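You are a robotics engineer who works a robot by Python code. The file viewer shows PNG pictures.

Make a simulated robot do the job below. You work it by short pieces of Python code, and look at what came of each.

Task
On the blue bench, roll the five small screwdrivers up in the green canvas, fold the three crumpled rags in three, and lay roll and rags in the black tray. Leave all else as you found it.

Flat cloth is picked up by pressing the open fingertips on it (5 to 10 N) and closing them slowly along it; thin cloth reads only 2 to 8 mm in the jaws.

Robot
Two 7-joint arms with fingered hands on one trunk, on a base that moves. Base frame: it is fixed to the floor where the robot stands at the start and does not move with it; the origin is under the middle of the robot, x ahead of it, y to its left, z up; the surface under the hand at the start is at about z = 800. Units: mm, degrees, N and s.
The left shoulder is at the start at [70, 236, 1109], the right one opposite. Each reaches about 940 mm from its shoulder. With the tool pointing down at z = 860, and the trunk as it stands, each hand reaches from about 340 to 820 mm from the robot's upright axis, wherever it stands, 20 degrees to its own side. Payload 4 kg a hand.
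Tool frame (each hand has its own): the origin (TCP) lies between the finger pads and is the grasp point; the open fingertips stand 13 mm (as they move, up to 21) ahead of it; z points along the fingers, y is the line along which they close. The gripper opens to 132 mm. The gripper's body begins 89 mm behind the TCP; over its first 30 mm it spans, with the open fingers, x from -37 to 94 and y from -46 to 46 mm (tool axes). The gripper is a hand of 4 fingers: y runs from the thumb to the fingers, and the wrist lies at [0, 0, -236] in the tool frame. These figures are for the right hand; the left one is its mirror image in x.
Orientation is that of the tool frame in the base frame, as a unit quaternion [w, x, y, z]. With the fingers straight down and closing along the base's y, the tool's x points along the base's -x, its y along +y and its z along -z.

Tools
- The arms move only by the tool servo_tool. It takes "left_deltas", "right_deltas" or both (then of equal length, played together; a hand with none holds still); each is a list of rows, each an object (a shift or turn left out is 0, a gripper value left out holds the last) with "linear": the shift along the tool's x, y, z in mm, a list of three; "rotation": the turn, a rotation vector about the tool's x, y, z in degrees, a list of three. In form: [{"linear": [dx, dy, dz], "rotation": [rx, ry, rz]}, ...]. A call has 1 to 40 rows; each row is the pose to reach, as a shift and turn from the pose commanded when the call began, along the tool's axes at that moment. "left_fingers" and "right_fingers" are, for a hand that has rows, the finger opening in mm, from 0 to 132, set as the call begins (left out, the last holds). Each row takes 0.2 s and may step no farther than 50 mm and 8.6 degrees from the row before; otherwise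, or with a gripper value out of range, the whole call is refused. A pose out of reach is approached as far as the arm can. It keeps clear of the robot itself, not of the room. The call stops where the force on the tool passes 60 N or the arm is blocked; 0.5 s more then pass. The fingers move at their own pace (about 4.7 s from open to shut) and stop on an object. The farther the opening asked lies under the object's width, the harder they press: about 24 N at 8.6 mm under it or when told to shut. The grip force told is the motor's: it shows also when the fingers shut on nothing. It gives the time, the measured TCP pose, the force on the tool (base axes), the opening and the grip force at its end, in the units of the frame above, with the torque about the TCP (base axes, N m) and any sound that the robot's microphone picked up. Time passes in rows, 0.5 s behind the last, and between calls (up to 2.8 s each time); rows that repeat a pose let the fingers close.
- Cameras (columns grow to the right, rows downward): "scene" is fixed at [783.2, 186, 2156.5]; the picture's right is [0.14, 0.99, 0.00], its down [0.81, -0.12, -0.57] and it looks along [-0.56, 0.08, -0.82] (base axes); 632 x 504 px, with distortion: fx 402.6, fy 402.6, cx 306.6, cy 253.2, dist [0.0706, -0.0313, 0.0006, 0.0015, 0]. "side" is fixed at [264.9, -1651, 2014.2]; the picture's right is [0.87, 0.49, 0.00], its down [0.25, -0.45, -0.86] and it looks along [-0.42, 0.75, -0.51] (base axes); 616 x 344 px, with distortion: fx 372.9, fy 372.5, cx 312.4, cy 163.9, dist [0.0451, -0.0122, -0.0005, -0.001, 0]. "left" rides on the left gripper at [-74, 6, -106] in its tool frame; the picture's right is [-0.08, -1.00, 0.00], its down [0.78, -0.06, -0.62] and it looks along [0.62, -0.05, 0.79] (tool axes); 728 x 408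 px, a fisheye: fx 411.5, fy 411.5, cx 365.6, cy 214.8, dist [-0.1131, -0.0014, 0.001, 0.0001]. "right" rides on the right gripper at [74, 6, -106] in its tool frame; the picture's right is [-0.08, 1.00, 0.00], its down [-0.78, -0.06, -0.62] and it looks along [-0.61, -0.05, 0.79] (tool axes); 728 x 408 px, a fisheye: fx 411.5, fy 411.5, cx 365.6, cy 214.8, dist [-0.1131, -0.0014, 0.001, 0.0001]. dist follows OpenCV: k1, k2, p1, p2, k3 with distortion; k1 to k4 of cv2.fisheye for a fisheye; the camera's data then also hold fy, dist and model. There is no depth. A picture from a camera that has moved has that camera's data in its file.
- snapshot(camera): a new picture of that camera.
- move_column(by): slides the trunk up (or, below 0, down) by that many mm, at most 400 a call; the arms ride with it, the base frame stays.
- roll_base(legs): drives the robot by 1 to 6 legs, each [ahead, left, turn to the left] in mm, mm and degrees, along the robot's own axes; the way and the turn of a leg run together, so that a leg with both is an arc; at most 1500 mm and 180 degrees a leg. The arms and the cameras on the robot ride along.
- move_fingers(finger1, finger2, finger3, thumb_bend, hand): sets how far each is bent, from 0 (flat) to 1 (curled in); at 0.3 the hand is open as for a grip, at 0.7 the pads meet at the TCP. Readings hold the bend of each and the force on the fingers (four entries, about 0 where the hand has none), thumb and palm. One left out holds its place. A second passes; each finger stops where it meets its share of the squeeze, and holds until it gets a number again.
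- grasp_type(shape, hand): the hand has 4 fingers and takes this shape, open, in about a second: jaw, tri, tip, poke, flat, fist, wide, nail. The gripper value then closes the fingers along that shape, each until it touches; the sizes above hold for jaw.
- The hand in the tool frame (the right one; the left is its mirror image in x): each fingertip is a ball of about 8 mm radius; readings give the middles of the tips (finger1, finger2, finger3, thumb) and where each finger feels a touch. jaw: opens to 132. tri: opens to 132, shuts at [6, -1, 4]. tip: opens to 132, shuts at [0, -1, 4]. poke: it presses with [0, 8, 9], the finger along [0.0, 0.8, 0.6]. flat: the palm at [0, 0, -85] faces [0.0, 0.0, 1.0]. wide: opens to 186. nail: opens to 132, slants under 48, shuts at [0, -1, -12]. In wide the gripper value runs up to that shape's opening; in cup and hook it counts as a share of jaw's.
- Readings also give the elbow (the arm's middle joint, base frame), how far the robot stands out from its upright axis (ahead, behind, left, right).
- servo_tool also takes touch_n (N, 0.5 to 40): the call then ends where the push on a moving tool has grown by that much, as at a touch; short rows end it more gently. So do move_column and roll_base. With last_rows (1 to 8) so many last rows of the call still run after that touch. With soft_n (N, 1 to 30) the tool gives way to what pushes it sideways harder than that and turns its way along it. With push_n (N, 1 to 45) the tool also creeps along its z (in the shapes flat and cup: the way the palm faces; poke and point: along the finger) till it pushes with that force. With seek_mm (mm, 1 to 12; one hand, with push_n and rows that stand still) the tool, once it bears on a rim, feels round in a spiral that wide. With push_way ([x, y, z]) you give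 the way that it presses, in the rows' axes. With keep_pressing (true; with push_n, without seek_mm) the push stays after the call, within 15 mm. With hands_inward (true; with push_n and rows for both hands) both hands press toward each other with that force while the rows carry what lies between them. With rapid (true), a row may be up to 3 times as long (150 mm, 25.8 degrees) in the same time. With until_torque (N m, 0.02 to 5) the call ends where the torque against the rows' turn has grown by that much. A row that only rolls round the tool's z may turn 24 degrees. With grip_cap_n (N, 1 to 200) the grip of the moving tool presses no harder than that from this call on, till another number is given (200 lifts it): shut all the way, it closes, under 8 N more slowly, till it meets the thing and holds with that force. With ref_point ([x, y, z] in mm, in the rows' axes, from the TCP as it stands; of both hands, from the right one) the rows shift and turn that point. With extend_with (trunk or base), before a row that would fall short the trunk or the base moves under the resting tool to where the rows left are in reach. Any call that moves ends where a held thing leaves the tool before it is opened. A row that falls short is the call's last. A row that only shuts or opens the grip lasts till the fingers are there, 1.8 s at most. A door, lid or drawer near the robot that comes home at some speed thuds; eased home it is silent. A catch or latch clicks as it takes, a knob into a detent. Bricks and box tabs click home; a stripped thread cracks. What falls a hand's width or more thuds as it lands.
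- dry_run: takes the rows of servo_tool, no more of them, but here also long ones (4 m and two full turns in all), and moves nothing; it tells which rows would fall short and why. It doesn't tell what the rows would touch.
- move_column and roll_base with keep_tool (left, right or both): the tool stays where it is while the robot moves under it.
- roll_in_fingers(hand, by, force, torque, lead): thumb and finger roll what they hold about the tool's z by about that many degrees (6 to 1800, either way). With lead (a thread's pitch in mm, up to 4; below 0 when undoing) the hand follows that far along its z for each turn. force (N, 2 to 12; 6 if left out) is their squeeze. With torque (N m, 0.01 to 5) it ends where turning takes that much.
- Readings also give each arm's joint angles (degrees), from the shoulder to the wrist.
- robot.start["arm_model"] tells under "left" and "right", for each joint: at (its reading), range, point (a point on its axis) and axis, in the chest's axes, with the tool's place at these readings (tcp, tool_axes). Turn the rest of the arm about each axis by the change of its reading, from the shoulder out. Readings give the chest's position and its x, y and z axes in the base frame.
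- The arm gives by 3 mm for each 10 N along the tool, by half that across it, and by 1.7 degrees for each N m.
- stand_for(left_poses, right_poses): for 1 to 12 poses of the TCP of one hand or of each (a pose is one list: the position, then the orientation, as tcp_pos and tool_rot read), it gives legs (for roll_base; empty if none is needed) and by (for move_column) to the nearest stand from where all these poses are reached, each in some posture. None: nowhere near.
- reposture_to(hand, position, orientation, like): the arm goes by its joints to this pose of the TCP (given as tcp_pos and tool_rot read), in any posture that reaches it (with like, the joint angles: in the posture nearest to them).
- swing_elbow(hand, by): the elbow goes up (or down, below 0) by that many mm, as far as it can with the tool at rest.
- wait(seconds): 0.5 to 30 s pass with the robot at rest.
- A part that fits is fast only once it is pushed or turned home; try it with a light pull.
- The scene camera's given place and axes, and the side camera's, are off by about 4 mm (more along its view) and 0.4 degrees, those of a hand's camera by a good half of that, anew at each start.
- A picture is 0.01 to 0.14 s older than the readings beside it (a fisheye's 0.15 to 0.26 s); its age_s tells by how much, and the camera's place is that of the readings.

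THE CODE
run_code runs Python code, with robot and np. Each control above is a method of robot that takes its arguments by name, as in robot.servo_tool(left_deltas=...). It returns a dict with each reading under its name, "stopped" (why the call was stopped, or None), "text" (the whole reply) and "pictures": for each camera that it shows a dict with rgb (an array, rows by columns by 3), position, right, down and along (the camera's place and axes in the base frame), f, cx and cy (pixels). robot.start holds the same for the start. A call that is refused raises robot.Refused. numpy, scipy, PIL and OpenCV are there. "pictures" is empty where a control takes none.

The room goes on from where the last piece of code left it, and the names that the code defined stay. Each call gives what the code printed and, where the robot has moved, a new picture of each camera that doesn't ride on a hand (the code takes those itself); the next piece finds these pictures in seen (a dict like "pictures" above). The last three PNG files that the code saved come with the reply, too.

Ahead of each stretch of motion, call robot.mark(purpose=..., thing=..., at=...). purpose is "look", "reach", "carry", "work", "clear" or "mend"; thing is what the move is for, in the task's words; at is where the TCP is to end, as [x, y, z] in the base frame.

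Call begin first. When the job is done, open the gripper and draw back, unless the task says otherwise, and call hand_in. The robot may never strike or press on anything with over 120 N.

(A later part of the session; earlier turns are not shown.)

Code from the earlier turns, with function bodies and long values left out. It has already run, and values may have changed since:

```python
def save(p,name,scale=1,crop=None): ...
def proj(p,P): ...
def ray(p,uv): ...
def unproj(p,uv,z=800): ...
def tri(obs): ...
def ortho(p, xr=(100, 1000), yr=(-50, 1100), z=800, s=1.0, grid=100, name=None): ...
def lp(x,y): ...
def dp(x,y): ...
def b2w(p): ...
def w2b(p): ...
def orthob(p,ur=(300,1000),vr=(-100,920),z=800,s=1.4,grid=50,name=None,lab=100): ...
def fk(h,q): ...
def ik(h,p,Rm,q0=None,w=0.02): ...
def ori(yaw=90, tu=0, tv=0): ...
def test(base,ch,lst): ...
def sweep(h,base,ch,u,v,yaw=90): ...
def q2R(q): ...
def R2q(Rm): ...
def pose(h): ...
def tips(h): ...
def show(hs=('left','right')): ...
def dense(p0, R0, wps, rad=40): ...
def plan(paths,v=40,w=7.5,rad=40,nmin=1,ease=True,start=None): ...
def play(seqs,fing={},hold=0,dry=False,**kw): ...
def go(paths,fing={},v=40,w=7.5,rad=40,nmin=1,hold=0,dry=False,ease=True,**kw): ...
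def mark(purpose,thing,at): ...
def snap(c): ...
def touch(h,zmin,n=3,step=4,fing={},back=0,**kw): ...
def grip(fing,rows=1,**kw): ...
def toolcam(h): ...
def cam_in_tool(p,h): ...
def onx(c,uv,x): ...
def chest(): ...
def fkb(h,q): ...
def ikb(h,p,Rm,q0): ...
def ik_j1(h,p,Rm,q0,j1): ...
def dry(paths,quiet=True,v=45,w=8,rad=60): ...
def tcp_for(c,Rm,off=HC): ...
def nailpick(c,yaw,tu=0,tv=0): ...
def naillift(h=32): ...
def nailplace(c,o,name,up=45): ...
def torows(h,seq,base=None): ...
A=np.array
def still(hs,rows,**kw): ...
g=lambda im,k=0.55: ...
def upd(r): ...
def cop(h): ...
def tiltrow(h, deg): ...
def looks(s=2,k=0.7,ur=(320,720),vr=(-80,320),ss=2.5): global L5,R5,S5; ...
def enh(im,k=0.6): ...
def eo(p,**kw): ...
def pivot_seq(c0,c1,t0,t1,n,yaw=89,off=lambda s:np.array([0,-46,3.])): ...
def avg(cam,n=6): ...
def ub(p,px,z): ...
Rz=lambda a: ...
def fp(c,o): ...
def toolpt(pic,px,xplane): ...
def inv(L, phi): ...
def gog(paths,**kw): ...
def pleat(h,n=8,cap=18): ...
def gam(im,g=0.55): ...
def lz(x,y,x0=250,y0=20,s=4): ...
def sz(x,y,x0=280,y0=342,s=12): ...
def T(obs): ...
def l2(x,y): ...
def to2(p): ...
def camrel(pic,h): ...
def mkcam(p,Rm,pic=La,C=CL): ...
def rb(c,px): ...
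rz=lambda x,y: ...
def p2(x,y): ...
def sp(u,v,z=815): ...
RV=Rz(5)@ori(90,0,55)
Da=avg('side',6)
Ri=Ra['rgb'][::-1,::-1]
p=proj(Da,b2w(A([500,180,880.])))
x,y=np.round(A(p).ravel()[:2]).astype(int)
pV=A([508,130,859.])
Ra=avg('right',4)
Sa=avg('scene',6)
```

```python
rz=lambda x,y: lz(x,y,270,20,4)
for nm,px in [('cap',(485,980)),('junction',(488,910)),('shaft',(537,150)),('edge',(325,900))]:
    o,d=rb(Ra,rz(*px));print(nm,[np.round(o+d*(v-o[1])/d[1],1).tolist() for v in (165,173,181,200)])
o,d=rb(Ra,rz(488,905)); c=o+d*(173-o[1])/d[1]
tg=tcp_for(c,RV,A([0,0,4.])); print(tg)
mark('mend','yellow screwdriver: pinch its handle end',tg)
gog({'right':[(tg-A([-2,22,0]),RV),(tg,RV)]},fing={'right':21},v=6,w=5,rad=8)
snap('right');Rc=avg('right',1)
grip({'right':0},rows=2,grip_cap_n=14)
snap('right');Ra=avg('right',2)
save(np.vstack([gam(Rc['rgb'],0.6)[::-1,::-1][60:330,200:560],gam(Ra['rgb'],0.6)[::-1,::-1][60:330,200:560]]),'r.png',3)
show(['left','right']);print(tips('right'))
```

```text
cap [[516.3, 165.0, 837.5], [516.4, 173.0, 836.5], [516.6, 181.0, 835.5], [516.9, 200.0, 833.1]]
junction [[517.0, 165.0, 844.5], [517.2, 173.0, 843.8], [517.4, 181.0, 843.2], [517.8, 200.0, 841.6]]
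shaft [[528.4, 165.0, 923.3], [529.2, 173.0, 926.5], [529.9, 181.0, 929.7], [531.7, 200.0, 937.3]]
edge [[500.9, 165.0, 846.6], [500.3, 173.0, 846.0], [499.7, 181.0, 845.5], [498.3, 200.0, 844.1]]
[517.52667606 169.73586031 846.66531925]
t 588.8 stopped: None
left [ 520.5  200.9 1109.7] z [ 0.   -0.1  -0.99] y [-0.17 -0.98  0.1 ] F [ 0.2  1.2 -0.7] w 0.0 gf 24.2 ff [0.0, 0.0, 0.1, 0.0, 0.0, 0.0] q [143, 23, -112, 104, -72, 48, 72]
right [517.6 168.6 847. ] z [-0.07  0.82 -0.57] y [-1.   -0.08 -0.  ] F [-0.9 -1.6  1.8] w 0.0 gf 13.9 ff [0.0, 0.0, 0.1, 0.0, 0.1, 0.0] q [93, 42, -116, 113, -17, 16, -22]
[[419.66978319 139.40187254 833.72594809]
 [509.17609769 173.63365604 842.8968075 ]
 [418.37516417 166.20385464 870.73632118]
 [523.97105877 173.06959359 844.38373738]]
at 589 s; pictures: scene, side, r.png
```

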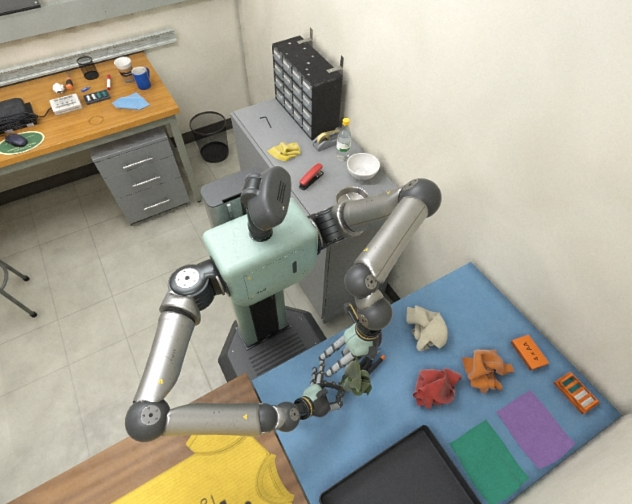

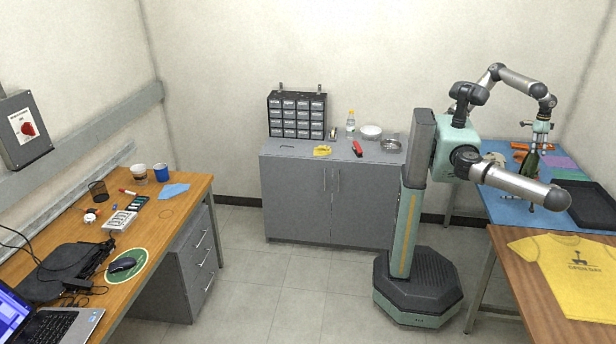

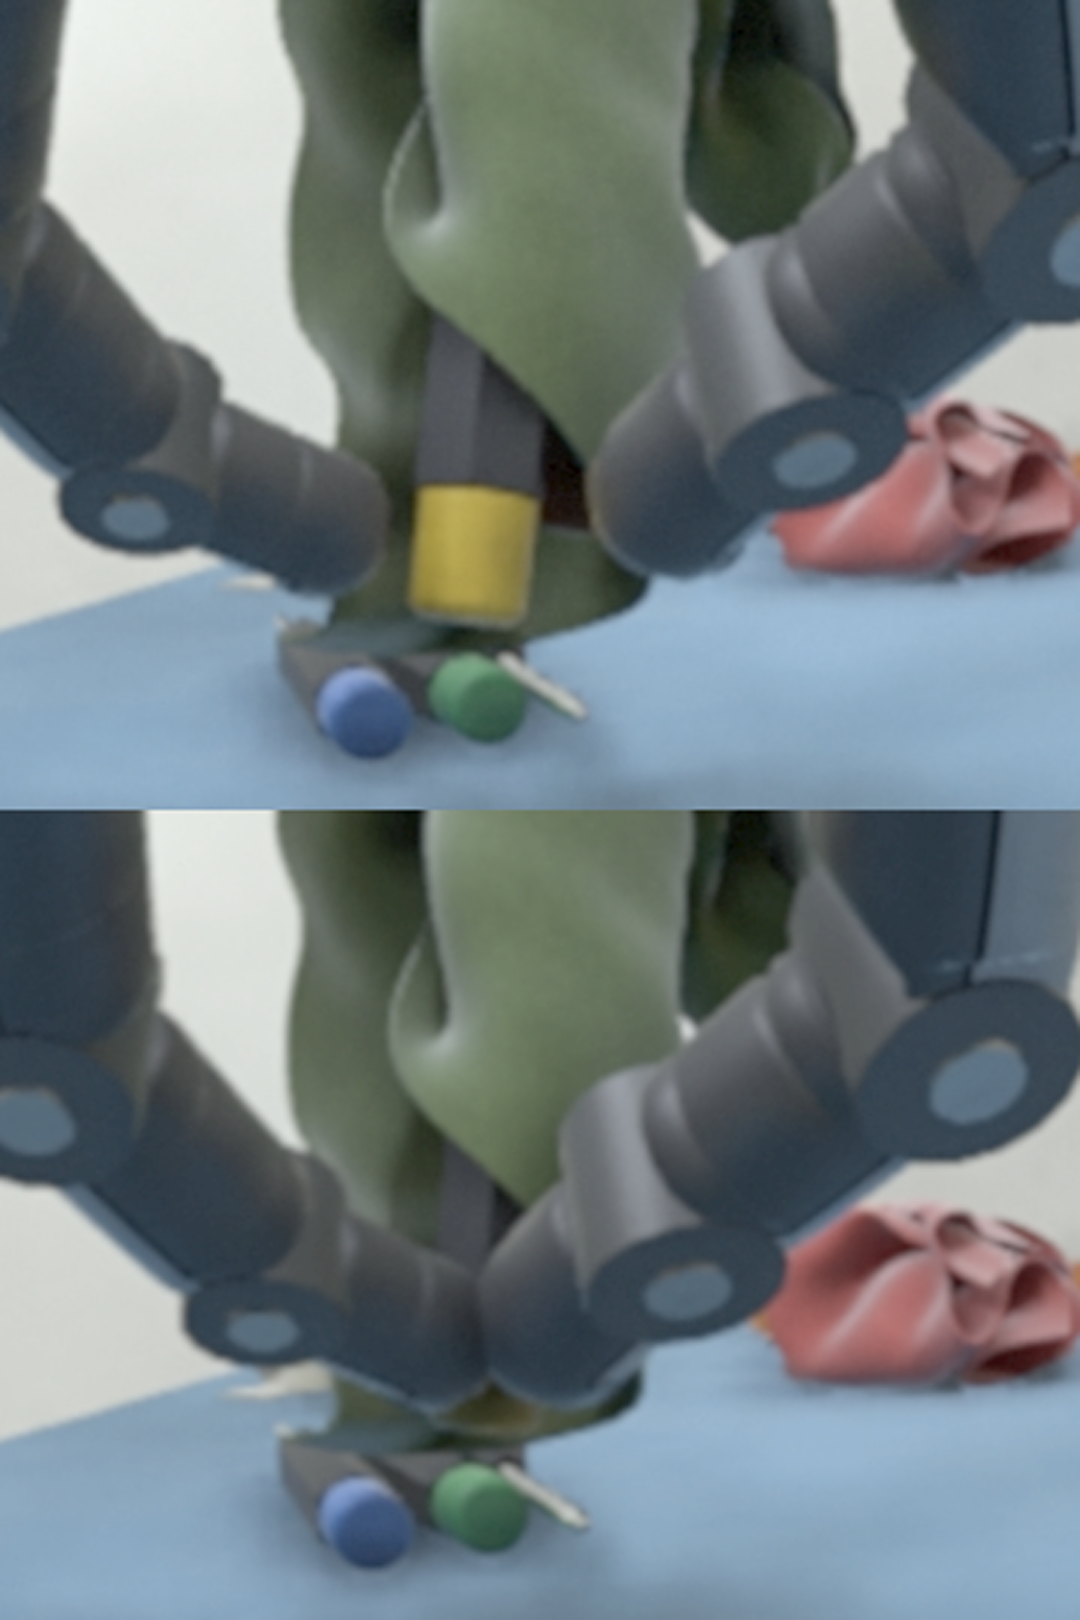

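```python
tg=A([516,180,846.])
mark('mend','yellow screwdriver: pinch its handle end deeper',tg)
grip({'right':40},rows=1)
gog({'right':[(tg,RV)]},v=4,w=5,hold=3)
snap('right');Rc=avg('right',2);Sa=avg('scene',4)
save(gam(Rc['rgb'],0.6)[::-1,::-1][60:330,200:560],'r.png',3)
save(gam(eo(Sa,ur=(440,570),vr=(120,260),z=845,s=6,grid=20),0.8),'a.png')
show(['right']);print(tips('right'))
```

```text
t 592.5 stopped: None
right [515.9 180.1 845.7] z [-0.08  0.81 -0.58] y [-1.   -0.09  0.  ] F [-1.  -1.5  1.7] w 39.5 gf 0.1 ff [0.1, 0.0, 0.0, 0.1, 0.0, 0.0] q [92, 40, -115, 112, -17, 16, -21]
[[418.21767359 149.85173989 832.58057453]
 [487.32658193 181.28295371 843.08855184]
 [413.86399083 175.67879021 871.30664996]
 [543.78757666 185.40076659 843.18699452]]
at 593 s; pictures: scene, side, r.png, a.png
```

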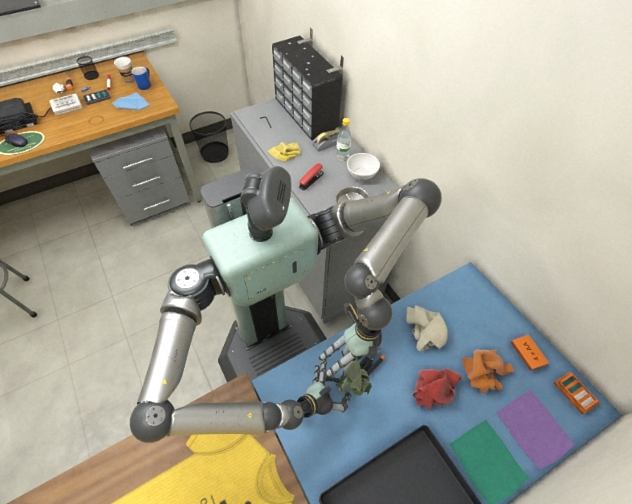

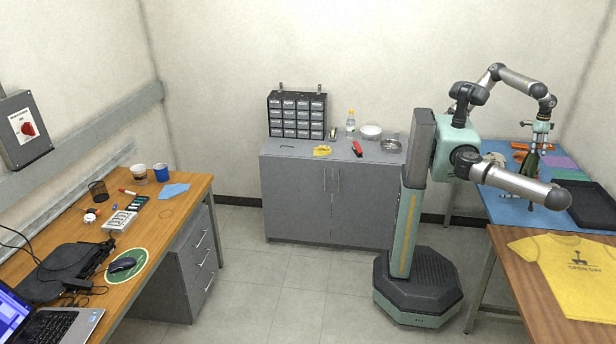

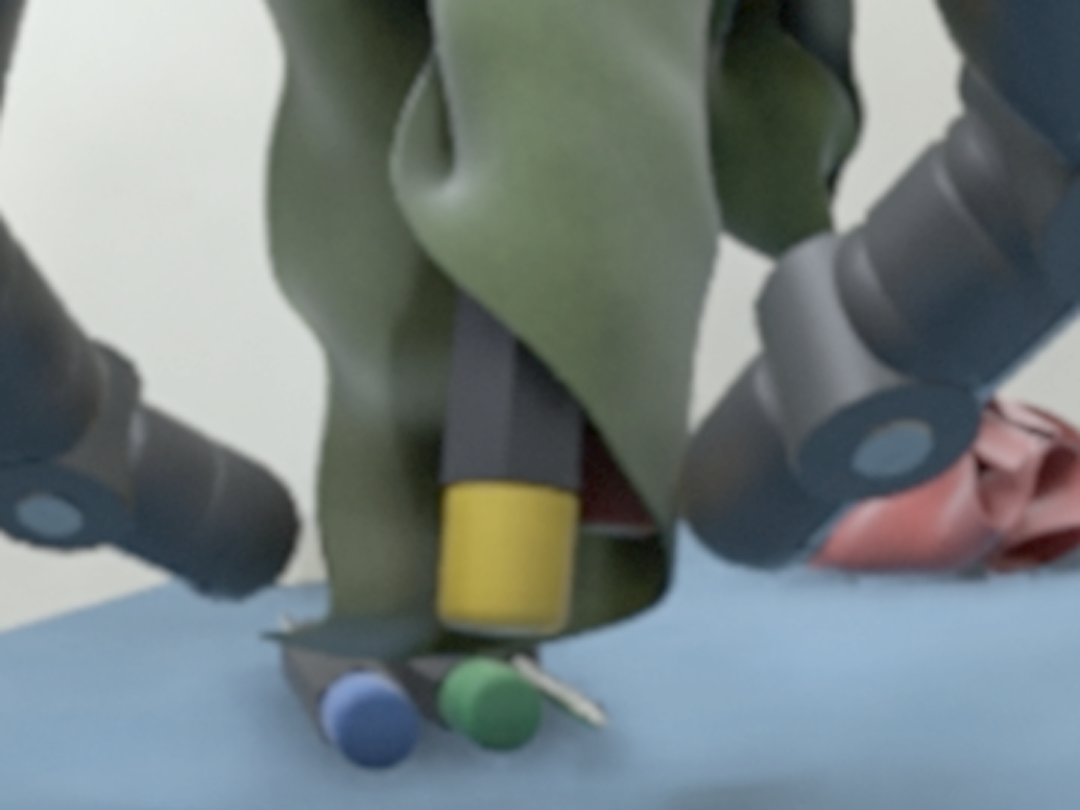

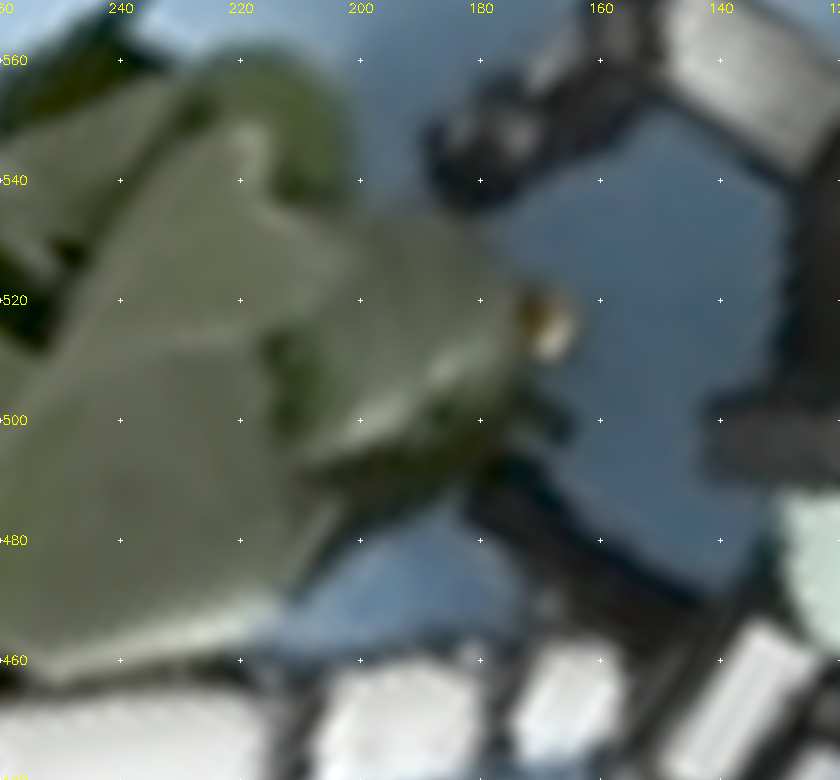

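```python
gog({'right':[(A([517,178,844.5]),RV)]},v=4,w=5)
grip({'right':0},rows=2,grip_cap_n=14)
snap('right');Ra=avg('right',2);Sa=avg('scene',4)
save(gam(Ra['rgb'],0.6)[::-1,::-1][60:330,200:560],'r.png',3)
save(gam(eo(Sa,ur=(440,570),vr=(120,260),z=845,s=6,grid=20),0.8),'a.png')
show(['left','right']);print(tips('right'))
```

```text
t 599.1 stopped: None
left [ 520.5  200.9 1109.7] z [ 0.   -0.1  -0.99] y [-0.17 -0.98  0.1 ] F [ 0.   1.2 -0.6] w 0.0 gf 23.7 ff [0.0, 0.0, 0.1, 0.0, 0.0, 0.0] q [143, 23, -112, 104, -72, 48, 72]
right [517.2 177.9 844.2] z [-0.07  0.82 -0.58] y [-1.   -0.08  0.  ] F [-1.1 -1.4  1.9] w 4.6 gf 13.6 ff [0.0, 0.0, 0.0, 0.1, 0.0, 0.0] q [92, 40, -116, 112, -16, 16, -21]
[[430.88531019 156.40834347 825.52844697]
 [512.21996164 180.28002944 842.61168678]
 [431.42444067 184.51571751 862.70404196]
 [528.06627938 181.57941525 842.2298353 ]]
at 600 s; pictures: scene, side, r.png, a.png
```

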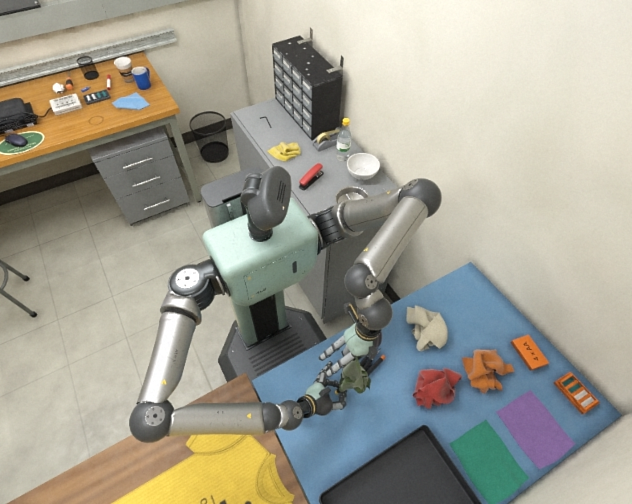

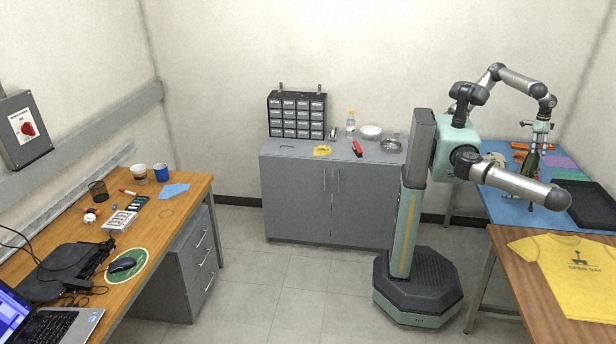

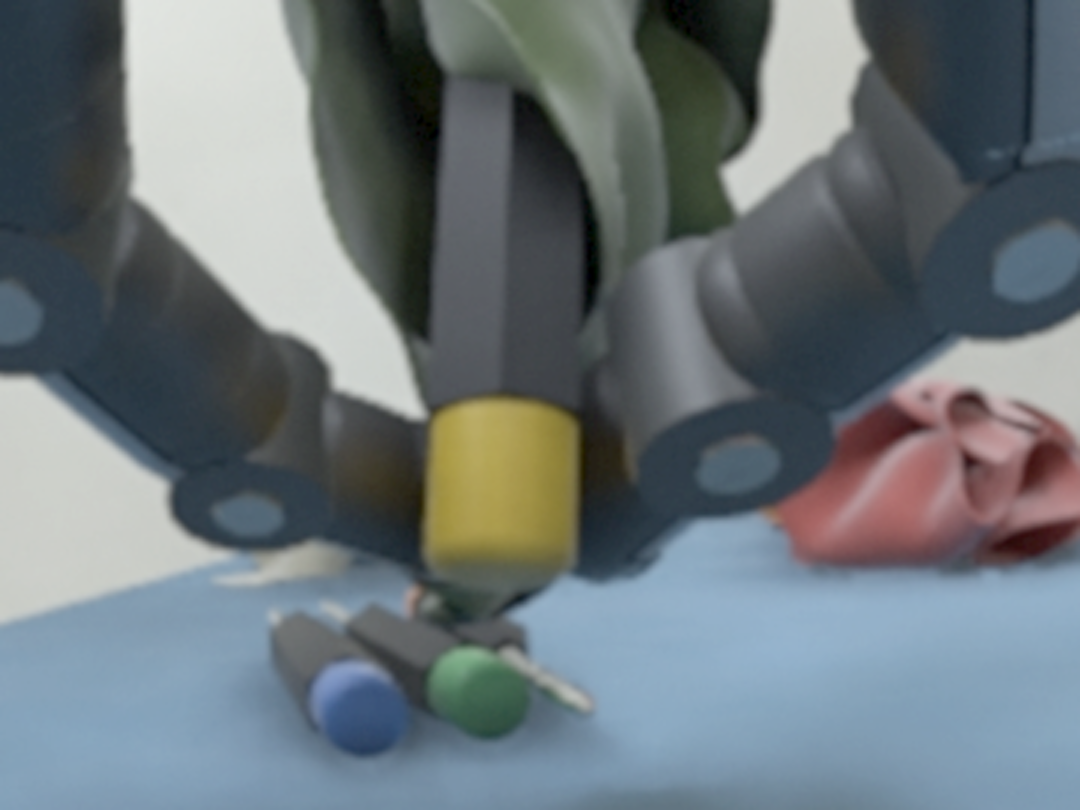

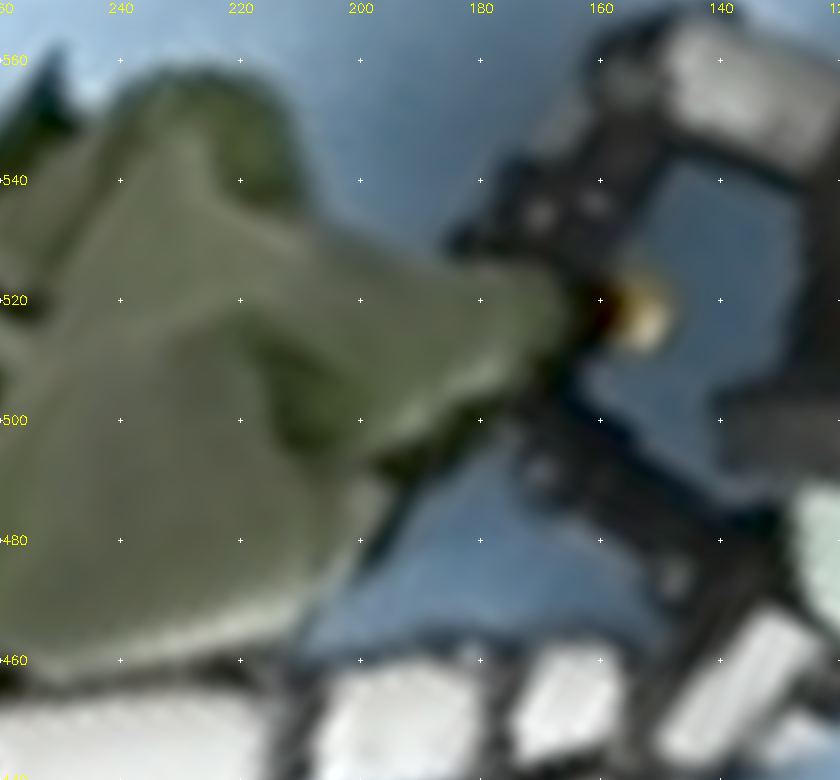

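```python
tg=A([520,128,868.])
mark('mend','yellow screwdriver: draw its handle clear of the cloth',tg)
gog({'right':[(A([517.5,176,856.]),RV)]},v=6,w=5)
grip({'right':10},rows=1)
gog({'right':[(tg,RV)]},v=6,w=5,hold=2)
snap('right');Ra=avg('right',2);Sa=avg('scene',4)
save(gam(Ra['rgb'],0.6)[::-1,::-1][0:330,200:560],'r.png',3)
save(gam(eo(Sa,ur=(440,590),vr=(80,260),z=865,s=5,grid=20),0.8),'a.png')
show(['left','right']);print(tips('right'))
```

```text
t 605.0 stopped: None
left [ 520.5  200.7 1109.7] z [ 0.   -0.1  -0.99] y [-0.17 -0.98  0.1 ] F [-0.1  0.8 -0.4] w 0.0 gf 24.5 ff [0.0, 0.0, 0.1, 0.0, 0.0, 0.0] q [143, 23, -112, 104, -72, 48, 72]
right [520.3 127.5 867.2] z [-0.07  0.82 -0.57] y [-1.   -0.09 -0.01] F [-1.  -1.3  1.7] w 10.3 gf 0.1 ff [0.0, 0.0, 0.0, 0.0, 0.1, 0.0] q [95, 49, -115, 114, -20, 21, -24]
[[419.30584642  94.64708717 854.89403645]
 [506.74490621 131.13140288 864.12851155]
 [417.66859674 121.73526103 891.82478584]
 [535.60599975 131.67504925 865.21558478]]
at 605 s; pictures: scene, side, r.png, a.png
```

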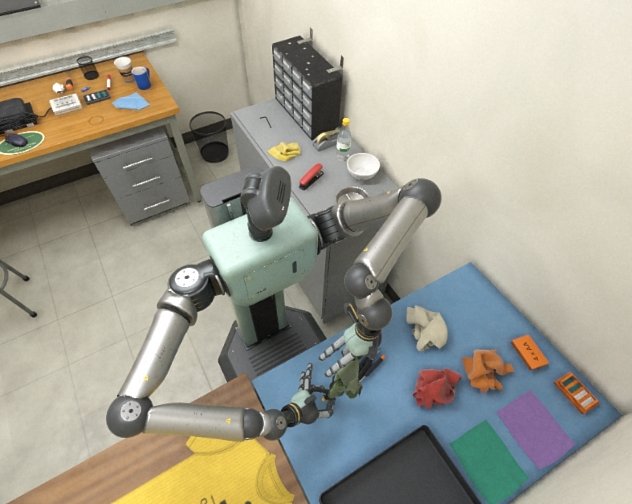

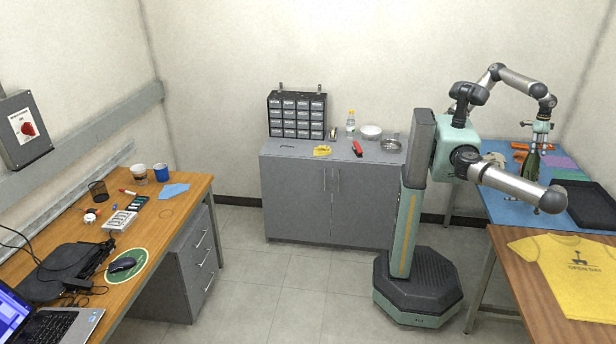

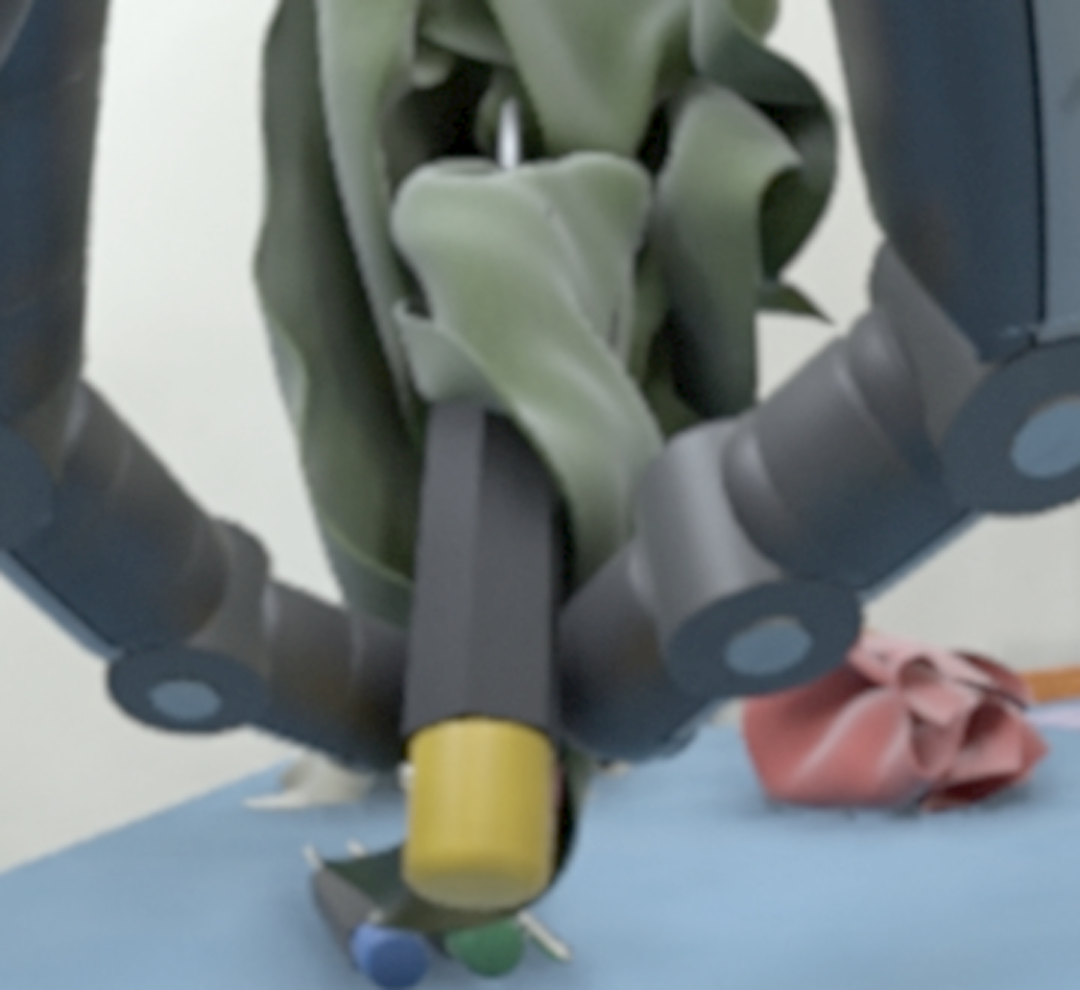

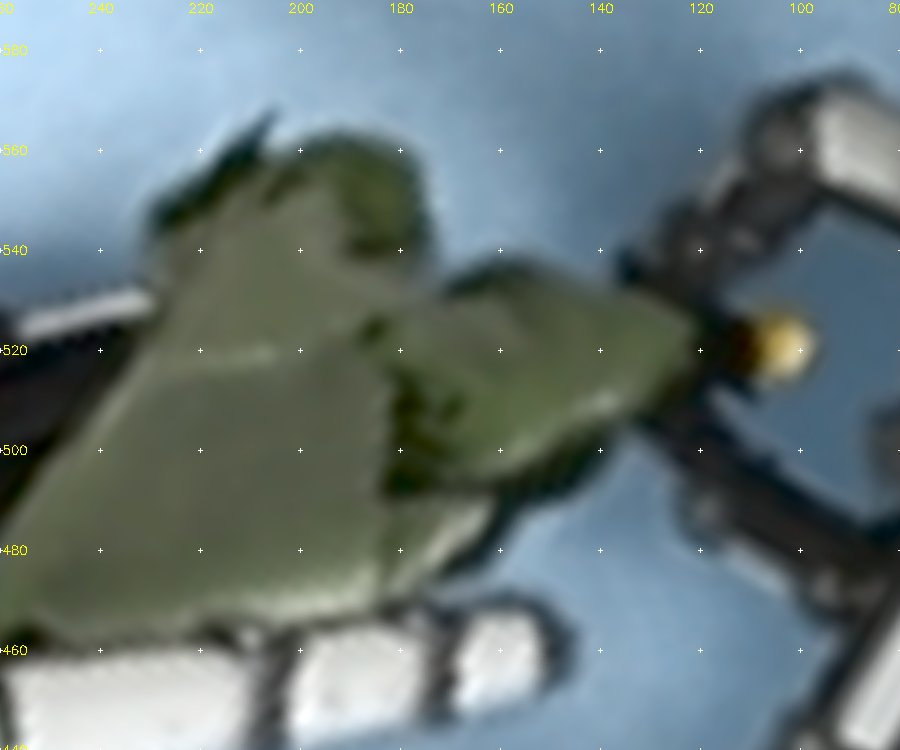

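```python
grip({'right':0},rows=2,grip_cap_n=10)
snap('right');Ra=avg('right',2)
save(gam(Ra['rgb'],0.6)[::-1,::-1][0:330,200:560],'r.png',2)
show(['left','right']);print(tips('right'))
```

```text
t 606.8 stopped: None
left [ 520.5  200.7 1109.7] z [ 0.   -0.1  -0.99] y [-0.17 -0.98  0.1 ] F [-0.4  0.9 -0.3] w 0.0 gf 24.2 ff [0.1, 0.0, 0.0, 0.1, 0.0, 0.0] q [143, 23, -112, 104, -72, 48, 72]
right [520.2 127.6 867.2] z [-0.07  0.82 -0.57] y [-1.   -0.09 -0.01] F [-1.  -1.4  1.6] w 1.5 gf 9.8 ff [0.1, 0.2, 0.0, 0.0, 0.3, 0.0] q [95, 49, -115, 114, -20, 21, -24]
[[433.21727278 105.2582292  848.16443419]
 [512.36253881 129.6488378  864.55818534]
 [430.6128164  131.84004171 886.59455325]
 [529.98528566 132.35945319 865.5835427 ]]
at 607 s; pictures: scene, side, r.png
```

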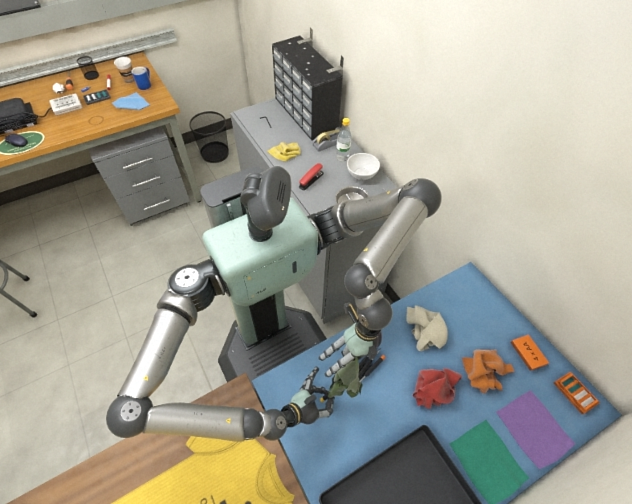

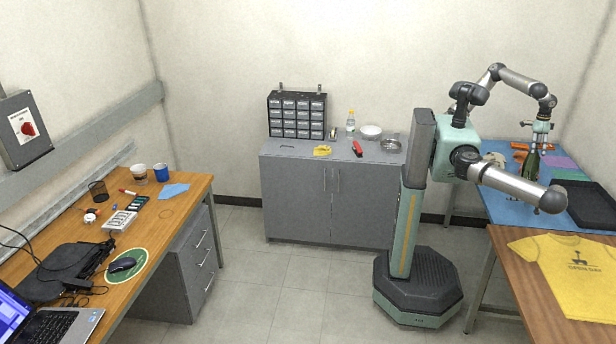

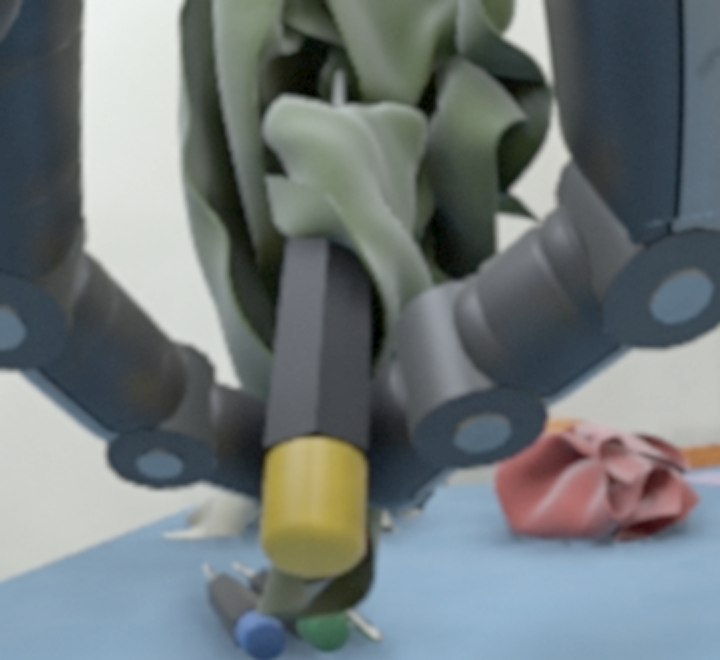

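```python
grip({'right':12.4},rows=3)
snap('right');Ra=avg('right',2);Sa=avg('scene',4)
save(gam(Ra['rgb'],0.6)[::-1,::-1][100:330,250:500],'r.png',4)
save(gam(eo(Sa,ur=(470,570),vr=(80,180),z=865,s=7,grid=20),0.8),'a.png')
show(['right']);print(tips('right'))
```

```text
t 609.0 stopped: None
right [520.2 127.6 867.2] z [-0.07  0.82 -0.57] y [-1.   -0.09 -0.01] F [-0.9 -1.5  1.5] w 12.5 gf 0.1 ff [0.0, 0.1, 0.1, 0.0, 0.0, 0.0] q [95, 49, -115, 114, -20, 21, -24]
[[420.59073235  95.60814753 854.8079574 ]
 [505.67847826 130.30030744 864.38812112]
 [416.67155544 122.3389648  892.56035415]
 [535.52607242 132.15797324 865.48821226]]
at 609 s; pictures: scene, side, r.png, a.png
```

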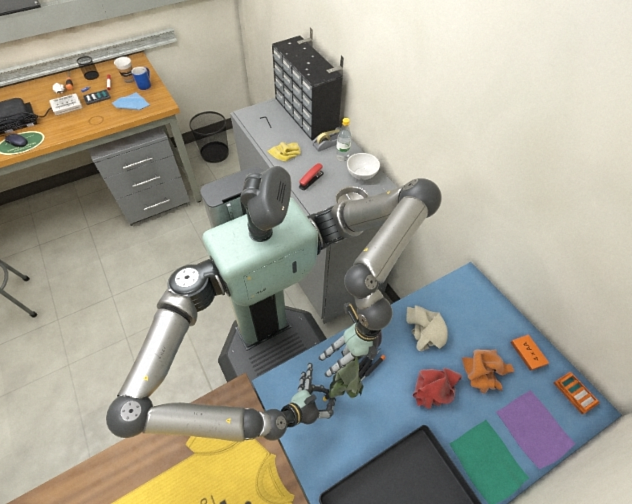

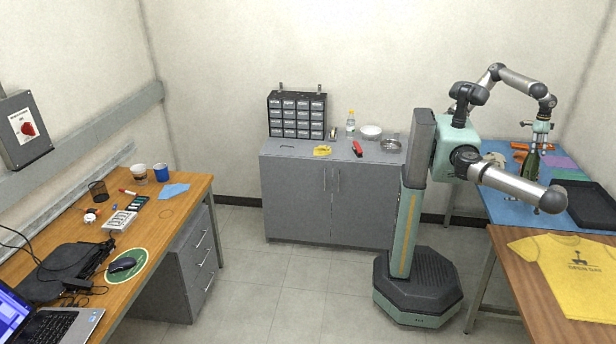

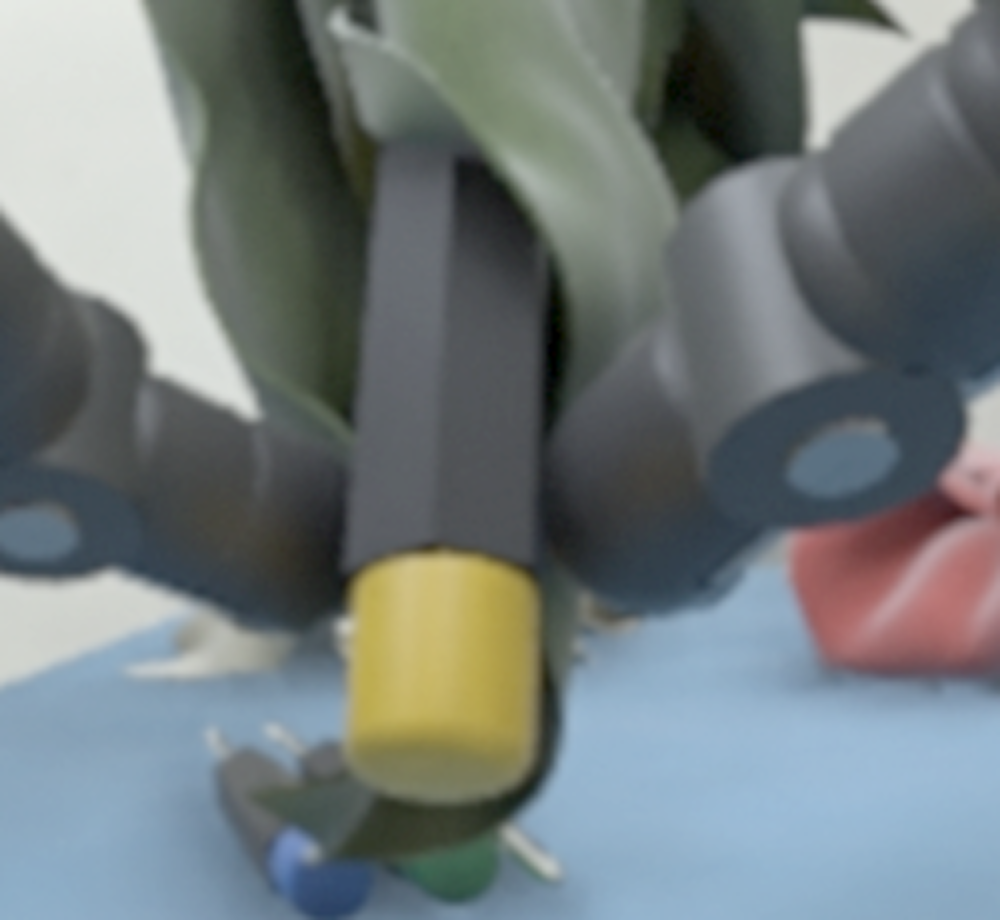

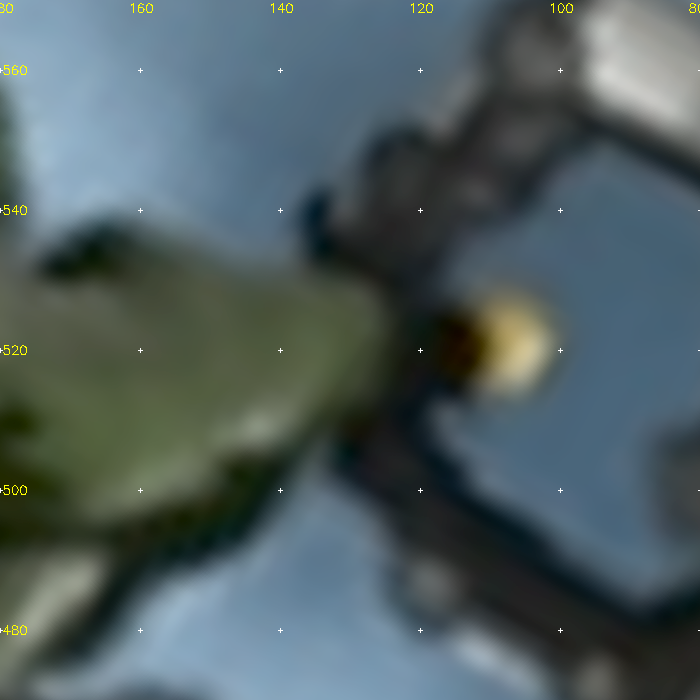

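```python
grip({'right':0},rows=2,grip_cap_n=6)
snap('right');Ra=avg('right',2)
save(gam(Ra['rgb'],0.6)[::-1,::-1][100:330,250:500],'r.png',3)
show(['right']);print(tips('right'))
```

```text
t 610.4 stopped: None
right [520.2 127.6 867.2] z [-0.07  0.82 -0.57] y [-1.   -0.09 -0.01] F [-0.9 -1.4  1.6] w 6.1 gf 6.5 ff [0.0, 0.1, 0.1, 0.0, 0.2, 0.0] q [95, 49, -115, 114, -20, 21, -24]
[[432.6355441  104.97080014 849.05267756]
 [514.08822688 129.39700389 865.21284584]
 [429.46940051 131.15327732 886.6254526 ]
 [531.35683801 130.48214266 865.87431632]]
at 611 s; pictures: scene, side, r.png
```

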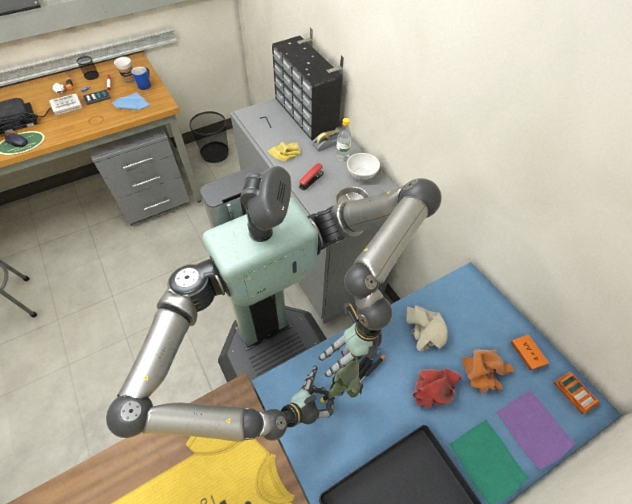

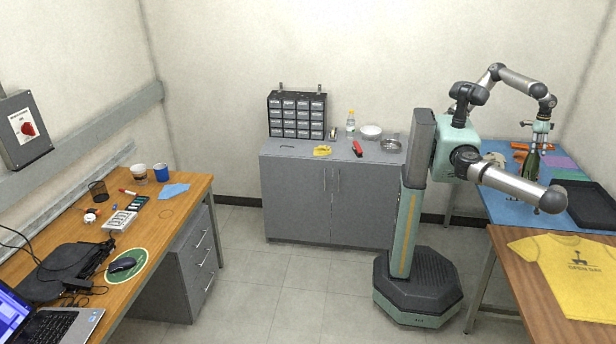

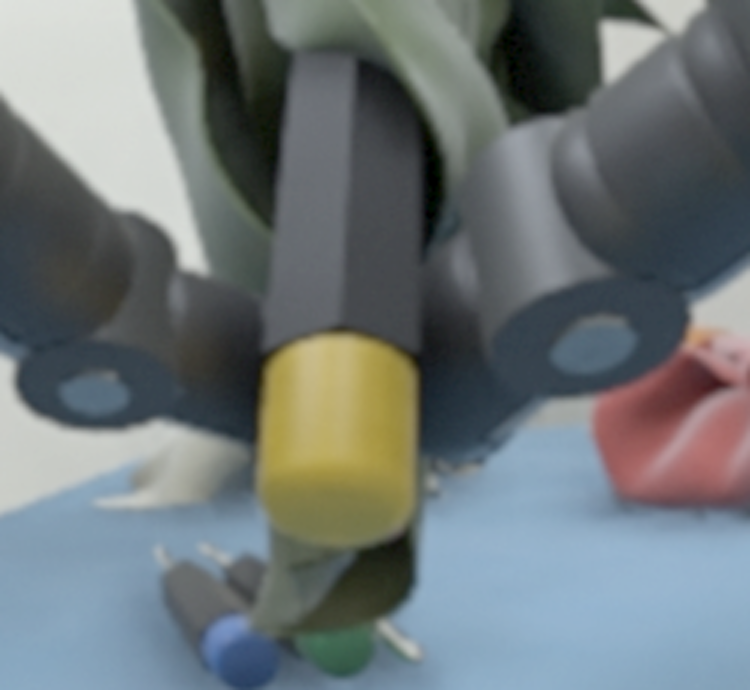

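```python
tg=A([522,168,925.])
mark('mend','green canvas: push its edge up off the two handles',tg)
gog({'right':[(tg,RV)]},fing={'right':0},v=7,w=5,hold=2,grip_cap_n=20)
snap('right');Ra=avg('right',2);Sa=avg('scene',4);Da=avg('side',4)
save(gam(Ra['rgb'],0.6)[::-1,::-1],'r.png',2)
save(gam(eo(Sa,ur=(440,590),vr=(80,260),z=865,s=5,grid=20),0.8),'a.png')
show(['left','right']);print(tips('right'))
```

```text
t 614.0 stopped: None
left [ 520.4  200.8 1109.8] z [ 0.   -0.1  -0.99] y [-0.17 -0.98  0.1 ] F [-0.2  0.8 -0.2] w 0.0 gf 23.2 ff [0.0, 0.0, 0.0, 0.0, 0.1, 0.0] q [143, 23, -112, 104, -72, 48, 72]
right [522.5 168.7 924.7] z [-0.07  0.81 -0.58] y [-1.   -0.09  0.  ] F [-0.9 -1.7  1.6] w 2.7 gf 9.4 ff [0.0, 0.2, 0.0, 0.1, 0.0, 0.0] q [100, 44, -111, 116, -22, 20, -14]
[[438.02556863 146.95640708 906.90254817]
 [517.68035817 171.57680224 922.62643594]
 [432.52739001 172.10472819 944.45081014]
 [534.0845196  172.26043002 922.90237198]]
at 615 s; pictures: scene, side, r.png, a.png
```

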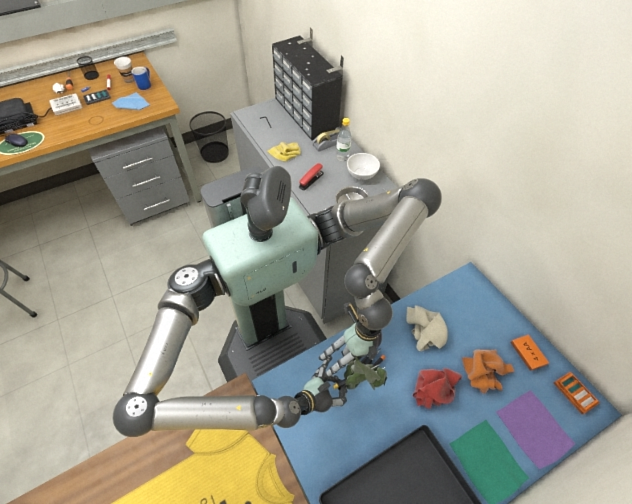

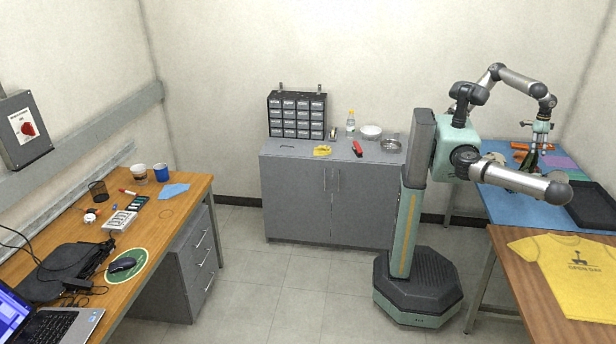

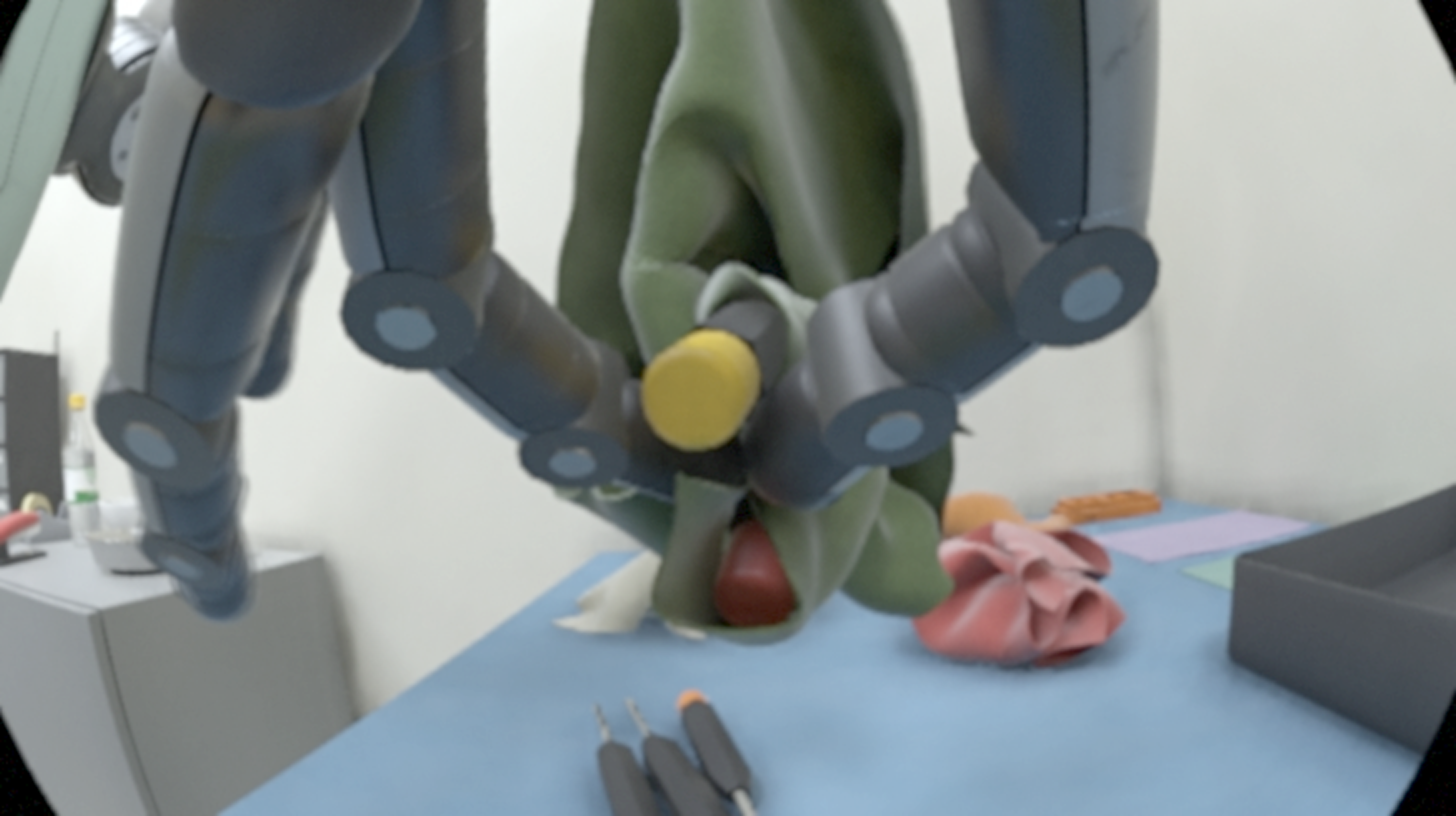

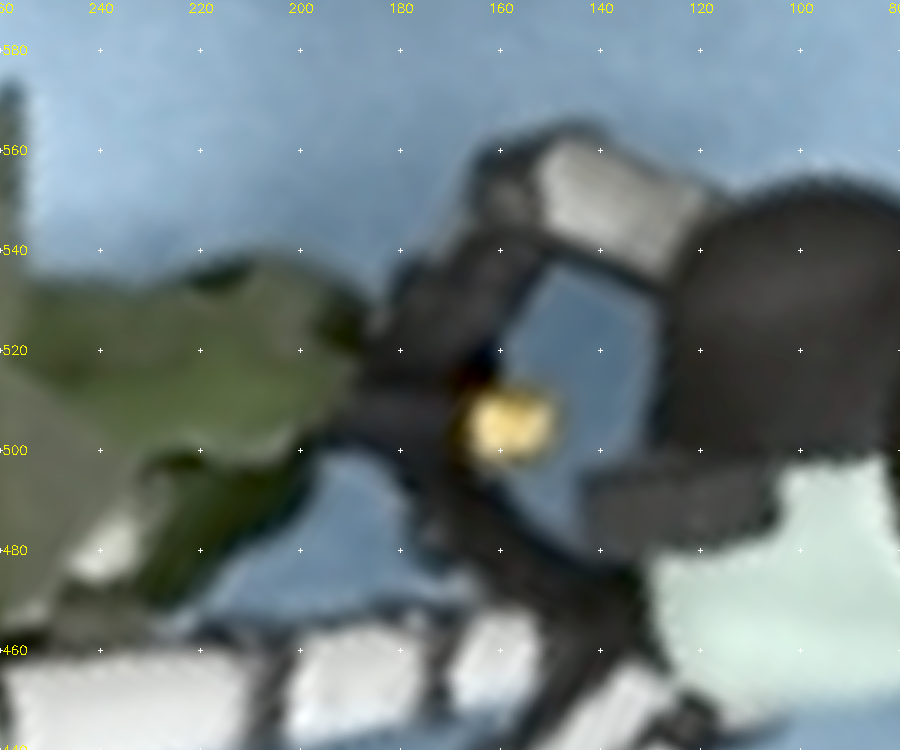

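```python
pR=A([584,250,836.]); RR=ori(100,0,12); pL=A([545,445,935.]); RL=ori(135,0,-8)
mark('mend','green canvas: lay it on the bench with the handles toward the right hand',pR)
paths={'left':[(A([548,400,1020.]),ori(145,0,-8)),(pL,RL)],'right':[(A([582,240,915.]),ori(98,0,30)),(pR,RR)]}
print(dry(paths))
gog(paths,v=13,w=4,rad=50,hold=1)
snap('right');Ra=avg('right',2);Sa=avg('scene',4);La=avg('left',2)
save(np.vstack([gam(La['rgb'],0.65),gam(Ra['rgb'],0.65)[::-1,::-1]]),'lr.png',2)
save(gam(eo(Sa,ur=(420,720),vr=(160,520),z=815,s=3,grid=20),0.8),'a.png')
show(['left','right']);print(tips('right'))
```

```text
(8, 'every row is in reach')
t 621.9 stopped: None
left [545.9 444.8 935.1] z [-0.   -0.14 -0.99] y [-0.71 -0.7   0.1 ] F [-0.2  1.1 -0.2] w 0.0 gf 24.0 ff [0.0, 0.1, 0.0, 0.0, 0.1, 0.1] q [135, 55, -133, 111, -71, 26, 7]
right [583.5 249.7 835.9] z [-0.    0.21 -0.98] y [-0.99 -0.17 -0.03] F [ 0.  -0.4  0.6] w 2.3 gf 19.9 ff [0.1, 0.0, 0.0, 0.0, 0.1, 0.1] q [109, -3, -119, 84, -49, 22, -8]
[[510.88790517 214.95391537 825.79823325]
 [579.33015156 250.31199057 832.46722325]
 [503.87872159 259.82158285 833.42606132]
 [594.30888411 252.29840505 832.73504549]]
at 622 s; pictures: scene, side, lr.png, a.png
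```

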